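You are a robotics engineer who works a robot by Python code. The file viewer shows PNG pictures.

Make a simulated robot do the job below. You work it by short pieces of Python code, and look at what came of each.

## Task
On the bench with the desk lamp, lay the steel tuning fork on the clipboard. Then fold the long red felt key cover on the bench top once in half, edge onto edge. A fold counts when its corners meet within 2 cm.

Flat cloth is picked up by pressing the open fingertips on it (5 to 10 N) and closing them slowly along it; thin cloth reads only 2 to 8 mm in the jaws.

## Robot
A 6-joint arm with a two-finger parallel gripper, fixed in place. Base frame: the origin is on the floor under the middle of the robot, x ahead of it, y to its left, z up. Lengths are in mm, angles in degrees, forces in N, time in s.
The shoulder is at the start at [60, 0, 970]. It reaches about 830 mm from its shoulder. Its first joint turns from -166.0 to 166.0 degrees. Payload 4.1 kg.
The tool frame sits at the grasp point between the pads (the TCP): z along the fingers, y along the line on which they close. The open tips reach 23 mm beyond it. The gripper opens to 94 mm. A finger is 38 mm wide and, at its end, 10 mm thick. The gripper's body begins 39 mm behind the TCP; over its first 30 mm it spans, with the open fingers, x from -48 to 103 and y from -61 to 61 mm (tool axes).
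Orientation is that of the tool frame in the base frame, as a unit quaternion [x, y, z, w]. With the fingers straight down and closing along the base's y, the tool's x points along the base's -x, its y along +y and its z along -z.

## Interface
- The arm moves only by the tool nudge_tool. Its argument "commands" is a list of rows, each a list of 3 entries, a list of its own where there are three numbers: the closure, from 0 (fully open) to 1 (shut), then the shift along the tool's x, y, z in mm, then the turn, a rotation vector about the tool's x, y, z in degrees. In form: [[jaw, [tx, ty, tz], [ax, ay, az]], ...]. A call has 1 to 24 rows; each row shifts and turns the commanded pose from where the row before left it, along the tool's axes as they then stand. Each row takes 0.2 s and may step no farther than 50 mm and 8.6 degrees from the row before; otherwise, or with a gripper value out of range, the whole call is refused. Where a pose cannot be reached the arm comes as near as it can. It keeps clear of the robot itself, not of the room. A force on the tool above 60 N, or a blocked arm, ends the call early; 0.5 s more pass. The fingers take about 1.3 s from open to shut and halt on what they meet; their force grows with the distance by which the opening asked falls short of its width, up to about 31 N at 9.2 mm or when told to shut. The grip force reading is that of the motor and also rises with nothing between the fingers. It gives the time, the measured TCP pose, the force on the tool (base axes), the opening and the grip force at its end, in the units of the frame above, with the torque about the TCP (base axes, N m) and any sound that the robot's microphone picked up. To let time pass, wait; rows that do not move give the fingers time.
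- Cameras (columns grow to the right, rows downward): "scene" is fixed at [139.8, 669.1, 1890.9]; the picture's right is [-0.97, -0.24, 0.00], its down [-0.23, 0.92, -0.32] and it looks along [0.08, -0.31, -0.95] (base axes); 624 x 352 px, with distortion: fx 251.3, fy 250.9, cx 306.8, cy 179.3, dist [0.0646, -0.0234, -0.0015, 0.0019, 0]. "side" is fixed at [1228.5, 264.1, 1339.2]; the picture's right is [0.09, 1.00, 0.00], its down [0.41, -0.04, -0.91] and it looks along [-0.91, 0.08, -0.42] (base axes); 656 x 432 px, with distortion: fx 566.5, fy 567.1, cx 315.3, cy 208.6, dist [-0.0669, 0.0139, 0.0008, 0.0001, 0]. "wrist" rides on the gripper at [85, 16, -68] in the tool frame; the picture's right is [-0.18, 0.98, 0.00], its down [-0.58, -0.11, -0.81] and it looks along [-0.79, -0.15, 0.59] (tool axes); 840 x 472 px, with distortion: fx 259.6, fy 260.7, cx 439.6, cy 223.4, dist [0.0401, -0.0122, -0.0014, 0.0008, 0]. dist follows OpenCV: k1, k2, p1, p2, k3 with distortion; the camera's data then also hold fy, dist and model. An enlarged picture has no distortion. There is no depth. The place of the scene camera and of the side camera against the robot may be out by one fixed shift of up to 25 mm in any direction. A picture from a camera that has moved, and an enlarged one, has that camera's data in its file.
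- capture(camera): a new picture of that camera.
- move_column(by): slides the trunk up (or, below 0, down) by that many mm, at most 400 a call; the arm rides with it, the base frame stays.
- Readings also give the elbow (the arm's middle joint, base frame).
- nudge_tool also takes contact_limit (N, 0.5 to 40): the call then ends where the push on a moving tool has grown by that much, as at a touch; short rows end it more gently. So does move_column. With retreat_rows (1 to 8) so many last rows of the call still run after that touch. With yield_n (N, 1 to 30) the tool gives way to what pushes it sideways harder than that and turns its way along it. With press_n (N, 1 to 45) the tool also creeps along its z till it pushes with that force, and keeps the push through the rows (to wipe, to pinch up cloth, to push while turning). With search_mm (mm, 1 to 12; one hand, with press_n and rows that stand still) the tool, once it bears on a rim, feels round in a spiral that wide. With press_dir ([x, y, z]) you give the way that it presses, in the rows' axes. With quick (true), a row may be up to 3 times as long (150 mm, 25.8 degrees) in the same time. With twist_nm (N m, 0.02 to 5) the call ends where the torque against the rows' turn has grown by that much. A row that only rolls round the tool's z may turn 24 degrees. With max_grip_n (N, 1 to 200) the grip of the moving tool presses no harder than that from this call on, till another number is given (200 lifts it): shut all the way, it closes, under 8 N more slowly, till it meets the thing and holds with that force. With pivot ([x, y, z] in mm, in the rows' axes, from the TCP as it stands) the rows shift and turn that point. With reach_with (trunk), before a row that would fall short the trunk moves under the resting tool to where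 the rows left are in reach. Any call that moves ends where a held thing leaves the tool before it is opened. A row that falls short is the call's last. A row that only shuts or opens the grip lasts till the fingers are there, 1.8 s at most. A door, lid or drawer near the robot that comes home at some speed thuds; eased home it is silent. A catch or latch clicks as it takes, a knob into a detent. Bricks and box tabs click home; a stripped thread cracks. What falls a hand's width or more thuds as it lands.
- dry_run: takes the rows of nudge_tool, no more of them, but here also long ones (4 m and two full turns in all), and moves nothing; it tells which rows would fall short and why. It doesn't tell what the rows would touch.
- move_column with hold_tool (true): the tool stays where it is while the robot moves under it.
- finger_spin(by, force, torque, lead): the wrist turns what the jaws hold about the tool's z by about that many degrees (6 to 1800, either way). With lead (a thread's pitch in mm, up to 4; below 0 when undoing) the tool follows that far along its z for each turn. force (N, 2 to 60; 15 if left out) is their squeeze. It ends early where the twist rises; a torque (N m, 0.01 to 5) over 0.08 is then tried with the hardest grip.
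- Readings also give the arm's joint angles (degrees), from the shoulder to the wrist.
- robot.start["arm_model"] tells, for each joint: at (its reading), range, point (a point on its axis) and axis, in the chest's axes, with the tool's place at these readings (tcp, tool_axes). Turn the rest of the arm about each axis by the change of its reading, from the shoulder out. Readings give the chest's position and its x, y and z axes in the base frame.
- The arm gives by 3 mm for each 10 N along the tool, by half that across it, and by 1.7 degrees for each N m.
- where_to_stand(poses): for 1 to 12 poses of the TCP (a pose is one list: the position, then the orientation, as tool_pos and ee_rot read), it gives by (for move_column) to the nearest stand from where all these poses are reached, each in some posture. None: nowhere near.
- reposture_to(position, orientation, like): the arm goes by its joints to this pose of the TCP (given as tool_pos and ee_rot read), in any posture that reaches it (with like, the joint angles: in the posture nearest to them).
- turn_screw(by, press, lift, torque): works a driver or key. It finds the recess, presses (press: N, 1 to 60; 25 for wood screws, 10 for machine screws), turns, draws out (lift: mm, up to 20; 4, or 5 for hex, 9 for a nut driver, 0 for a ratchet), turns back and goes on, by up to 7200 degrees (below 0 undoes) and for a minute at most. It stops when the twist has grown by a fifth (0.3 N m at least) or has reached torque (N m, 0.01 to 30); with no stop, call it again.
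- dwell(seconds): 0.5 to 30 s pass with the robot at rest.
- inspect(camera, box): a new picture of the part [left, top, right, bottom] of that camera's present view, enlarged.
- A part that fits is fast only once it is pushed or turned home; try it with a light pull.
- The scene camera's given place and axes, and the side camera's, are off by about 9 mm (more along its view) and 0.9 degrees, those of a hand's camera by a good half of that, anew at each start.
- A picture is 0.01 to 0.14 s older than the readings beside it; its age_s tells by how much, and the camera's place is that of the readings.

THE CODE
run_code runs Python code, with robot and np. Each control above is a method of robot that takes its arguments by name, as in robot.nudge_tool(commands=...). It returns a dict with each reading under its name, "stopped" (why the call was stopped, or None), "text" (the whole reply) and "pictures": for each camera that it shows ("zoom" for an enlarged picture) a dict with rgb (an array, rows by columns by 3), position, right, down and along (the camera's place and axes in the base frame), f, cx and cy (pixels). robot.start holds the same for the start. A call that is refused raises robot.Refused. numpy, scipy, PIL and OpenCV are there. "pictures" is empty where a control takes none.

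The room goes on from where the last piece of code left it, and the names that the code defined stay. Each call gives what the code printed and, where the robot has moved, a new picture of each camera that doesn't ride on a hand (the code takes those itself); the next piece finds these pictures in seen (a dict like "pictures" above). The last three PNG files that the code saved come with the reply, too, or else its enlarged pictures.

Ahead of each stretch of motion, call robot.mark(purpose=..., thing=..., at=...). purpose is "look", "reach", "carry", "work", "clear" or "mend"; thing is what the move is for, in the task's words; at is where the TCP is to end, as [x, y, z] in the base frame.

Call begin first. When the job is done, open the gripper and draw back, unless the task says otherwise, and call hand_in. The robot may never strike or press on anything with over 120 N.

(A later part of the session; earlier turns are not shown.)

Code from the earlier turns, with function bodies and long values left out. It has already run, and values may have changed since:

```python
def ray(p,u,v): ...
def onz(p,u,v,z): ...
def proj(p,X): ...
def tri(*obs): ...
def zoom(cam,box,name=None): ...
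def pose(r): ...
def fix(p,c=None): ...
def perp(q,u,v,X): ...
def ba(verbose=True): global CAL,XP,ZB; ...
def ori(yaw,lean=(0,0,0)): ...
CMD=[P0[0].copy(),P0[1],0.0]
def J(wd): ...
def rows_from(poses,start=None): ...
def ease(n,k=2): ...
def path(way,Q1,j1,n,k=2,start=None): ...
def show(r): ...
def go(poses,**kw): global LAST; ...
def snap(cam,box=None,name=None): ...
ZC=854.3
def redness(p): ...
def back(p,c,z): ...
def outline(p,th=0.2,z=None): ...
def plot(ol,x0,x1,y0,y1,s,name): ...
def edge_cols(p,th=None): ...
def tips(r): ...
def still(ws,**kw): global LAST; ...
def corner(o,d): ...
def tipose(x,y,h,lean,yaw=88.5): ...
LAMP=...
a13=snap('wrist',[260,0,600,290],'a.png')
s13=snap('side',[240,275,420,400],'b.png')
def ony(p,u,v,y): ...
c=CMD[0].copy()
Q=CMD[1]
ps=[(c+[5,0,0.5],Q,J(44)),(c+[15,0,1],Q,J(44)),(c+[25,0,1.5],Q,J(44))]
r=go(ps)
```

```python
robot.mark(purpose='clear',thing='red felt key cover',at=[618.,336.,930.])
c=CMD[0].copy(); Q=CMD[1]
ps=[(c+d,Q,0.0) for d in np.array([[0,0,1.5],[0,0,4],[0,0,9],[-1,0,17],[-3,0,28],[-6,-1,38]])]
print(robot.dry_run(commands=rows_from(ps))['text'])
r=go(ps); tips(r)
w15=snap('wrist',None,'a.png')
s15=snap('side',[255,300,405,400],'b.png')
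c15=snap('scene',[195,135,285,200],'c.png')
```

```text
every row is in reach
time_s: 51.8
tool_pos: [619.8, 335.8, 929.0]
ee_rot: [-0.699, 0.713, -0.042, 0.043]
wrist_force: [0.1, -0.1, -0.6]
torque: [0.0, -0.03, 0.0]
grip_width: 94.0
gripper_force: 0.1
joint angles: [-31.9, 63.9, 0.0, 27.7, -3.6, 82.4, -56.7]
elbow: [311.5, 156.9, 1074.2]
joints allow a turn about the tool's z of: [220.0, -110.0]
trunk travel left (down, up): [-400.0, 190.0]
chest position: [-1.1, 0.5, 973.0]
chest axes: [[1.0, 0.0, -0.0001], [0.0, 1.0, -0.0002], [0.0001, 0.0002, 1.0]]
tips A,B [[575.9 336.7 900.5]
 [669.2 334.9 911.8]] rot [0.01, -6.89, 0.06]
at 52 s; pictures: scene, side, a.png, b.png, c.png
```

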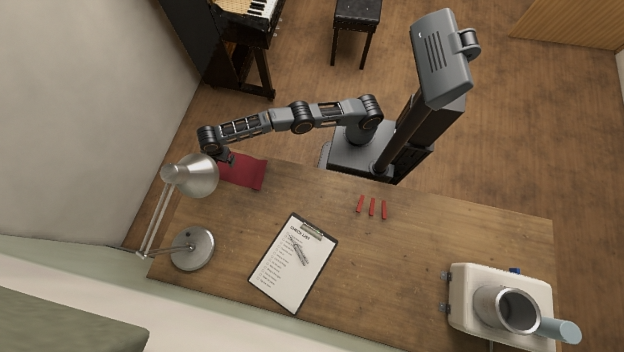

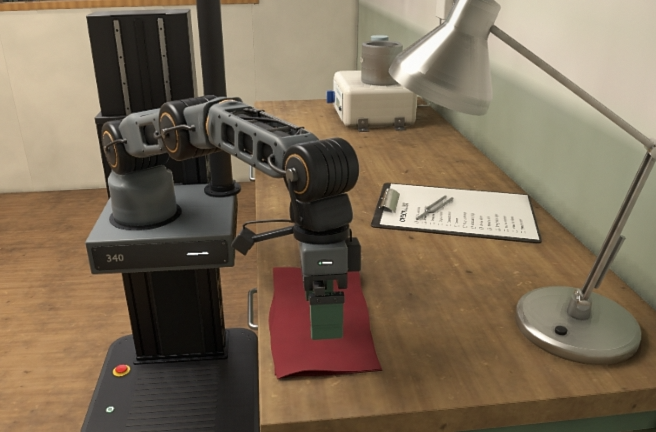

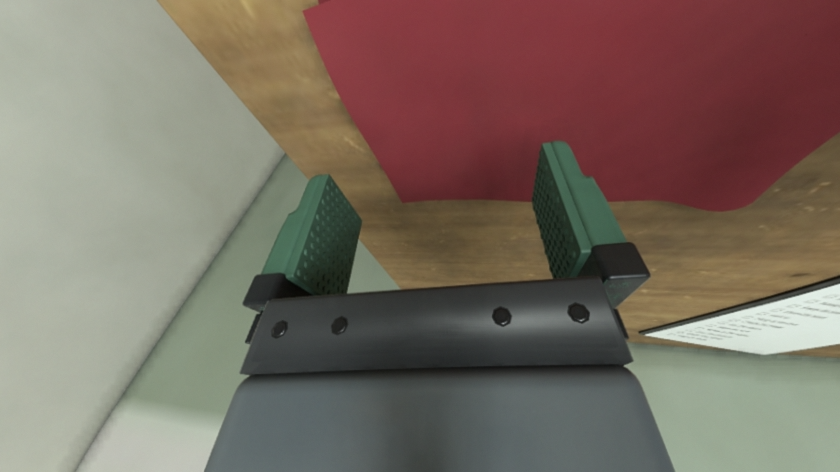

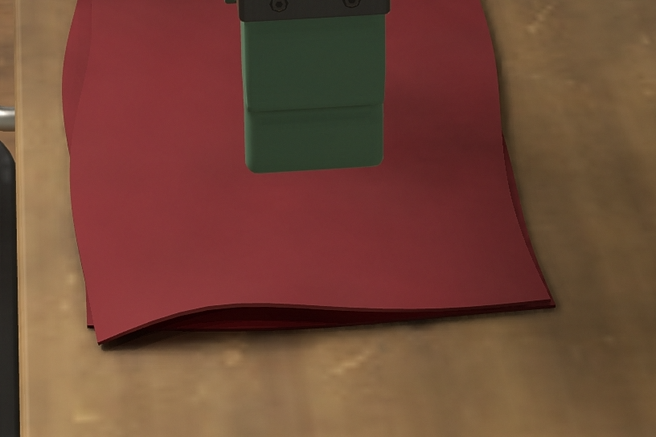

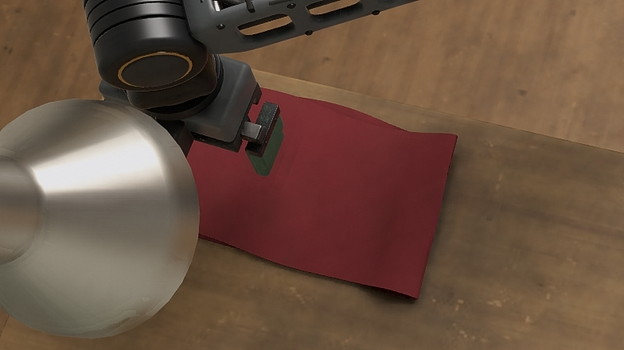

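```python
lo1,lo2=back(s15,[(87,326),(555,305)],ZC); up1=back(s15,[(99,343)],ZC+1)[0]; up2=back(s15,[(551,298)],ZC+2)[0]
print(lo1,up1,np.linalg.norm(lo1-up1)); print(lo2,up2,np.linalg.norm(lo2-up2))
print('wrist',back(w15,[(304,11),(402,202)],ZC+1.5), tri((fix(w15),304,11),(fix(s15),99,343)))
a=snap('side',[262,352,322,392],'a.png'); b=snap('side',[340,345,400,385],'b.png')
```

```text
[668.5 267.7 854.3] [677.2 270.8 855.3] 9.31757604980228
[674.9 405.8 854.3] [674.1 404.7 856.3] 2.442443898496916
wrist [[675.5 270.6 855.8]
 [673.3 401.1 855.8]] (array([676.3, 270.9, 854.5]), [0.0, 0.0])
at 52 s; pictures: a.png, b.png
```

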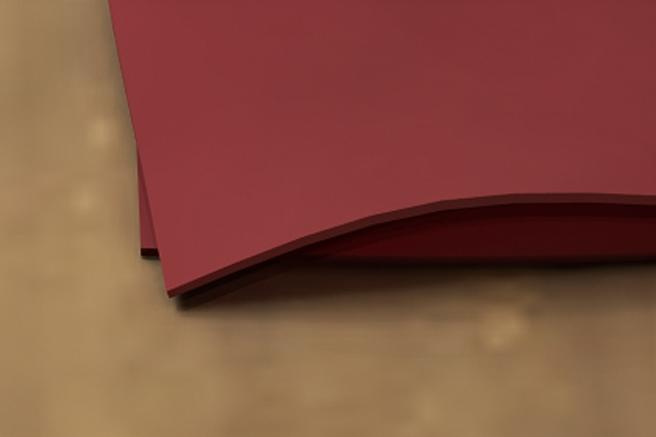

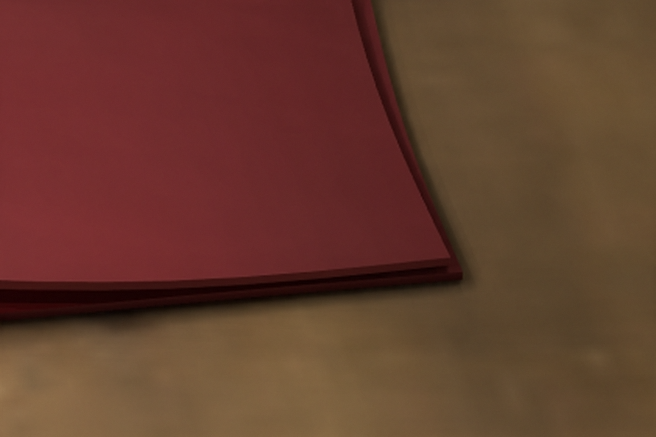

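```python
END=np.array([525.,175.,1010.])
robot.mark(purpose='clear',thing='red felt key cover',at=END.tolist())
ps=path([[590,280,960],END],ori(88.5),0.0,9,k=2)
print(robot.dry_run(commands=rows_from(ps))['text'])
print([round(float(np.min(np.linalg.norm(LAMP-(p-Q.apply([0,0,177])),axis=1)))) for p,Q,j in ps])
r=go(ps)
sF=snap('side',[240,250,430,395],'a.png')
cF=snap('scene',[160,130,400,320],'b.png')
fF=snap('side',[360,165,550,255],'c.png')
o=outline(sF); print(corner(o,[1,-1]),corner(o,[1,1]))
print('paper corners now',proj(fix(cF),[XP[k] for k in('TL','TR','BL','BR')]))
```

```text
every row is in reach
[138, 144, 155, 171, 188, 208, 230, 244, 252]
time_s: 54.0
tool_pos: [526.2, 174.0, 1008.2]
ee_rot: [-0.702, 0.713, -0.001, -0.002]
wrist_force: [0.8, 0.4, 0.1]
torque: [0.02, 0.02, -0.02]
grip_width: 94.0
gripper_force: 0.0
joint angles: [-20.6, 24.7, 0.0, 80.9, -0.1, 74.5, -68.4]
elbow: [212.9, 58.4, 1236.5]
joints allow a turn about the tool's z of: [240.0, -100.0]
trunk travel left (down, up): [-400.0, 190.0]
chest position: [-1.0, 0.4, 973.0]
chest axes: [[1.0, 0.0, -0.0002], [0.0, 1.0, -0.0001], [0.0002, 0.0001, 1.0]]
[676.1 270.7 854.3] [675.1 404.9 854.3]
paper corners now [[333.5 159.5]
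 [413.4 211.2]
 [253.8 278.3]
 [338.  340. ]]
at 54 s; pictures: scene, side, a.png, b.png, c.png
```

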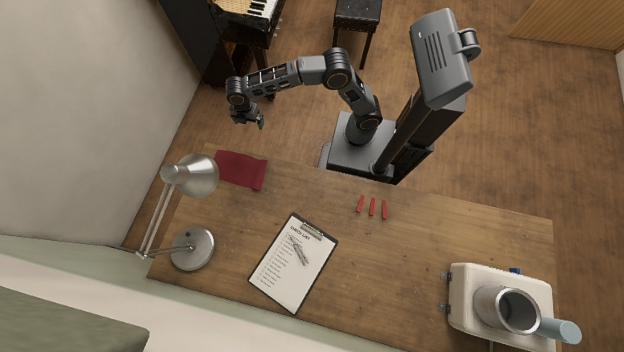

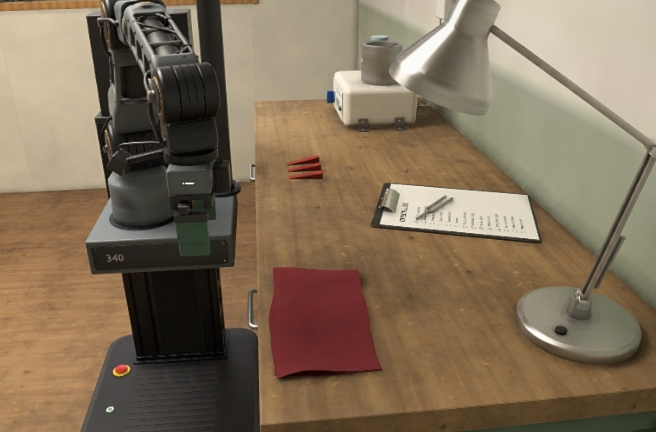

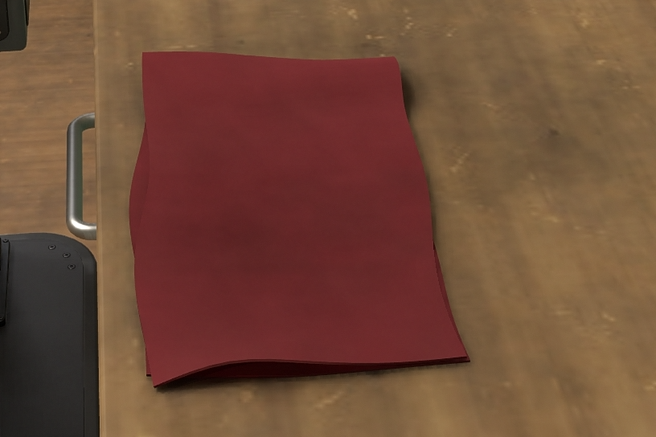

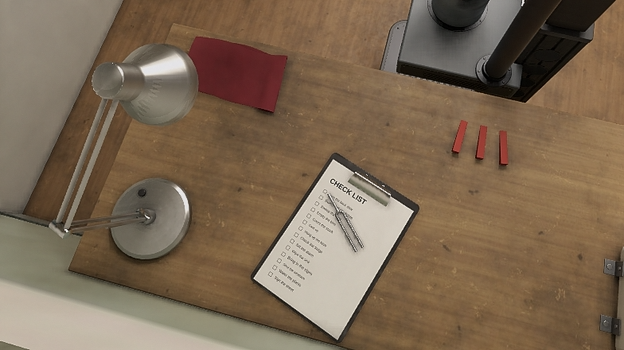

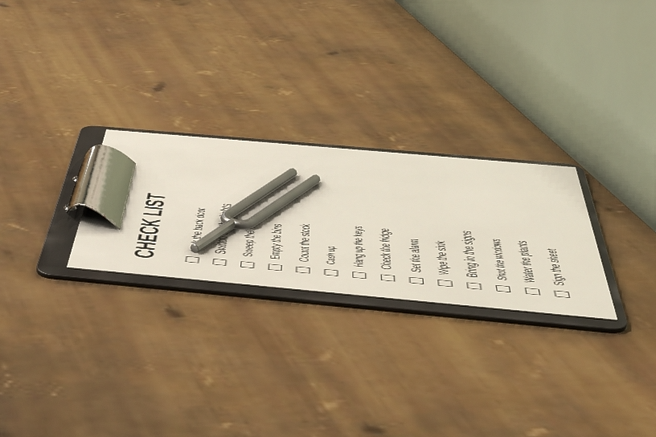

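Request:
hand_in()

```text
Handed in.
```

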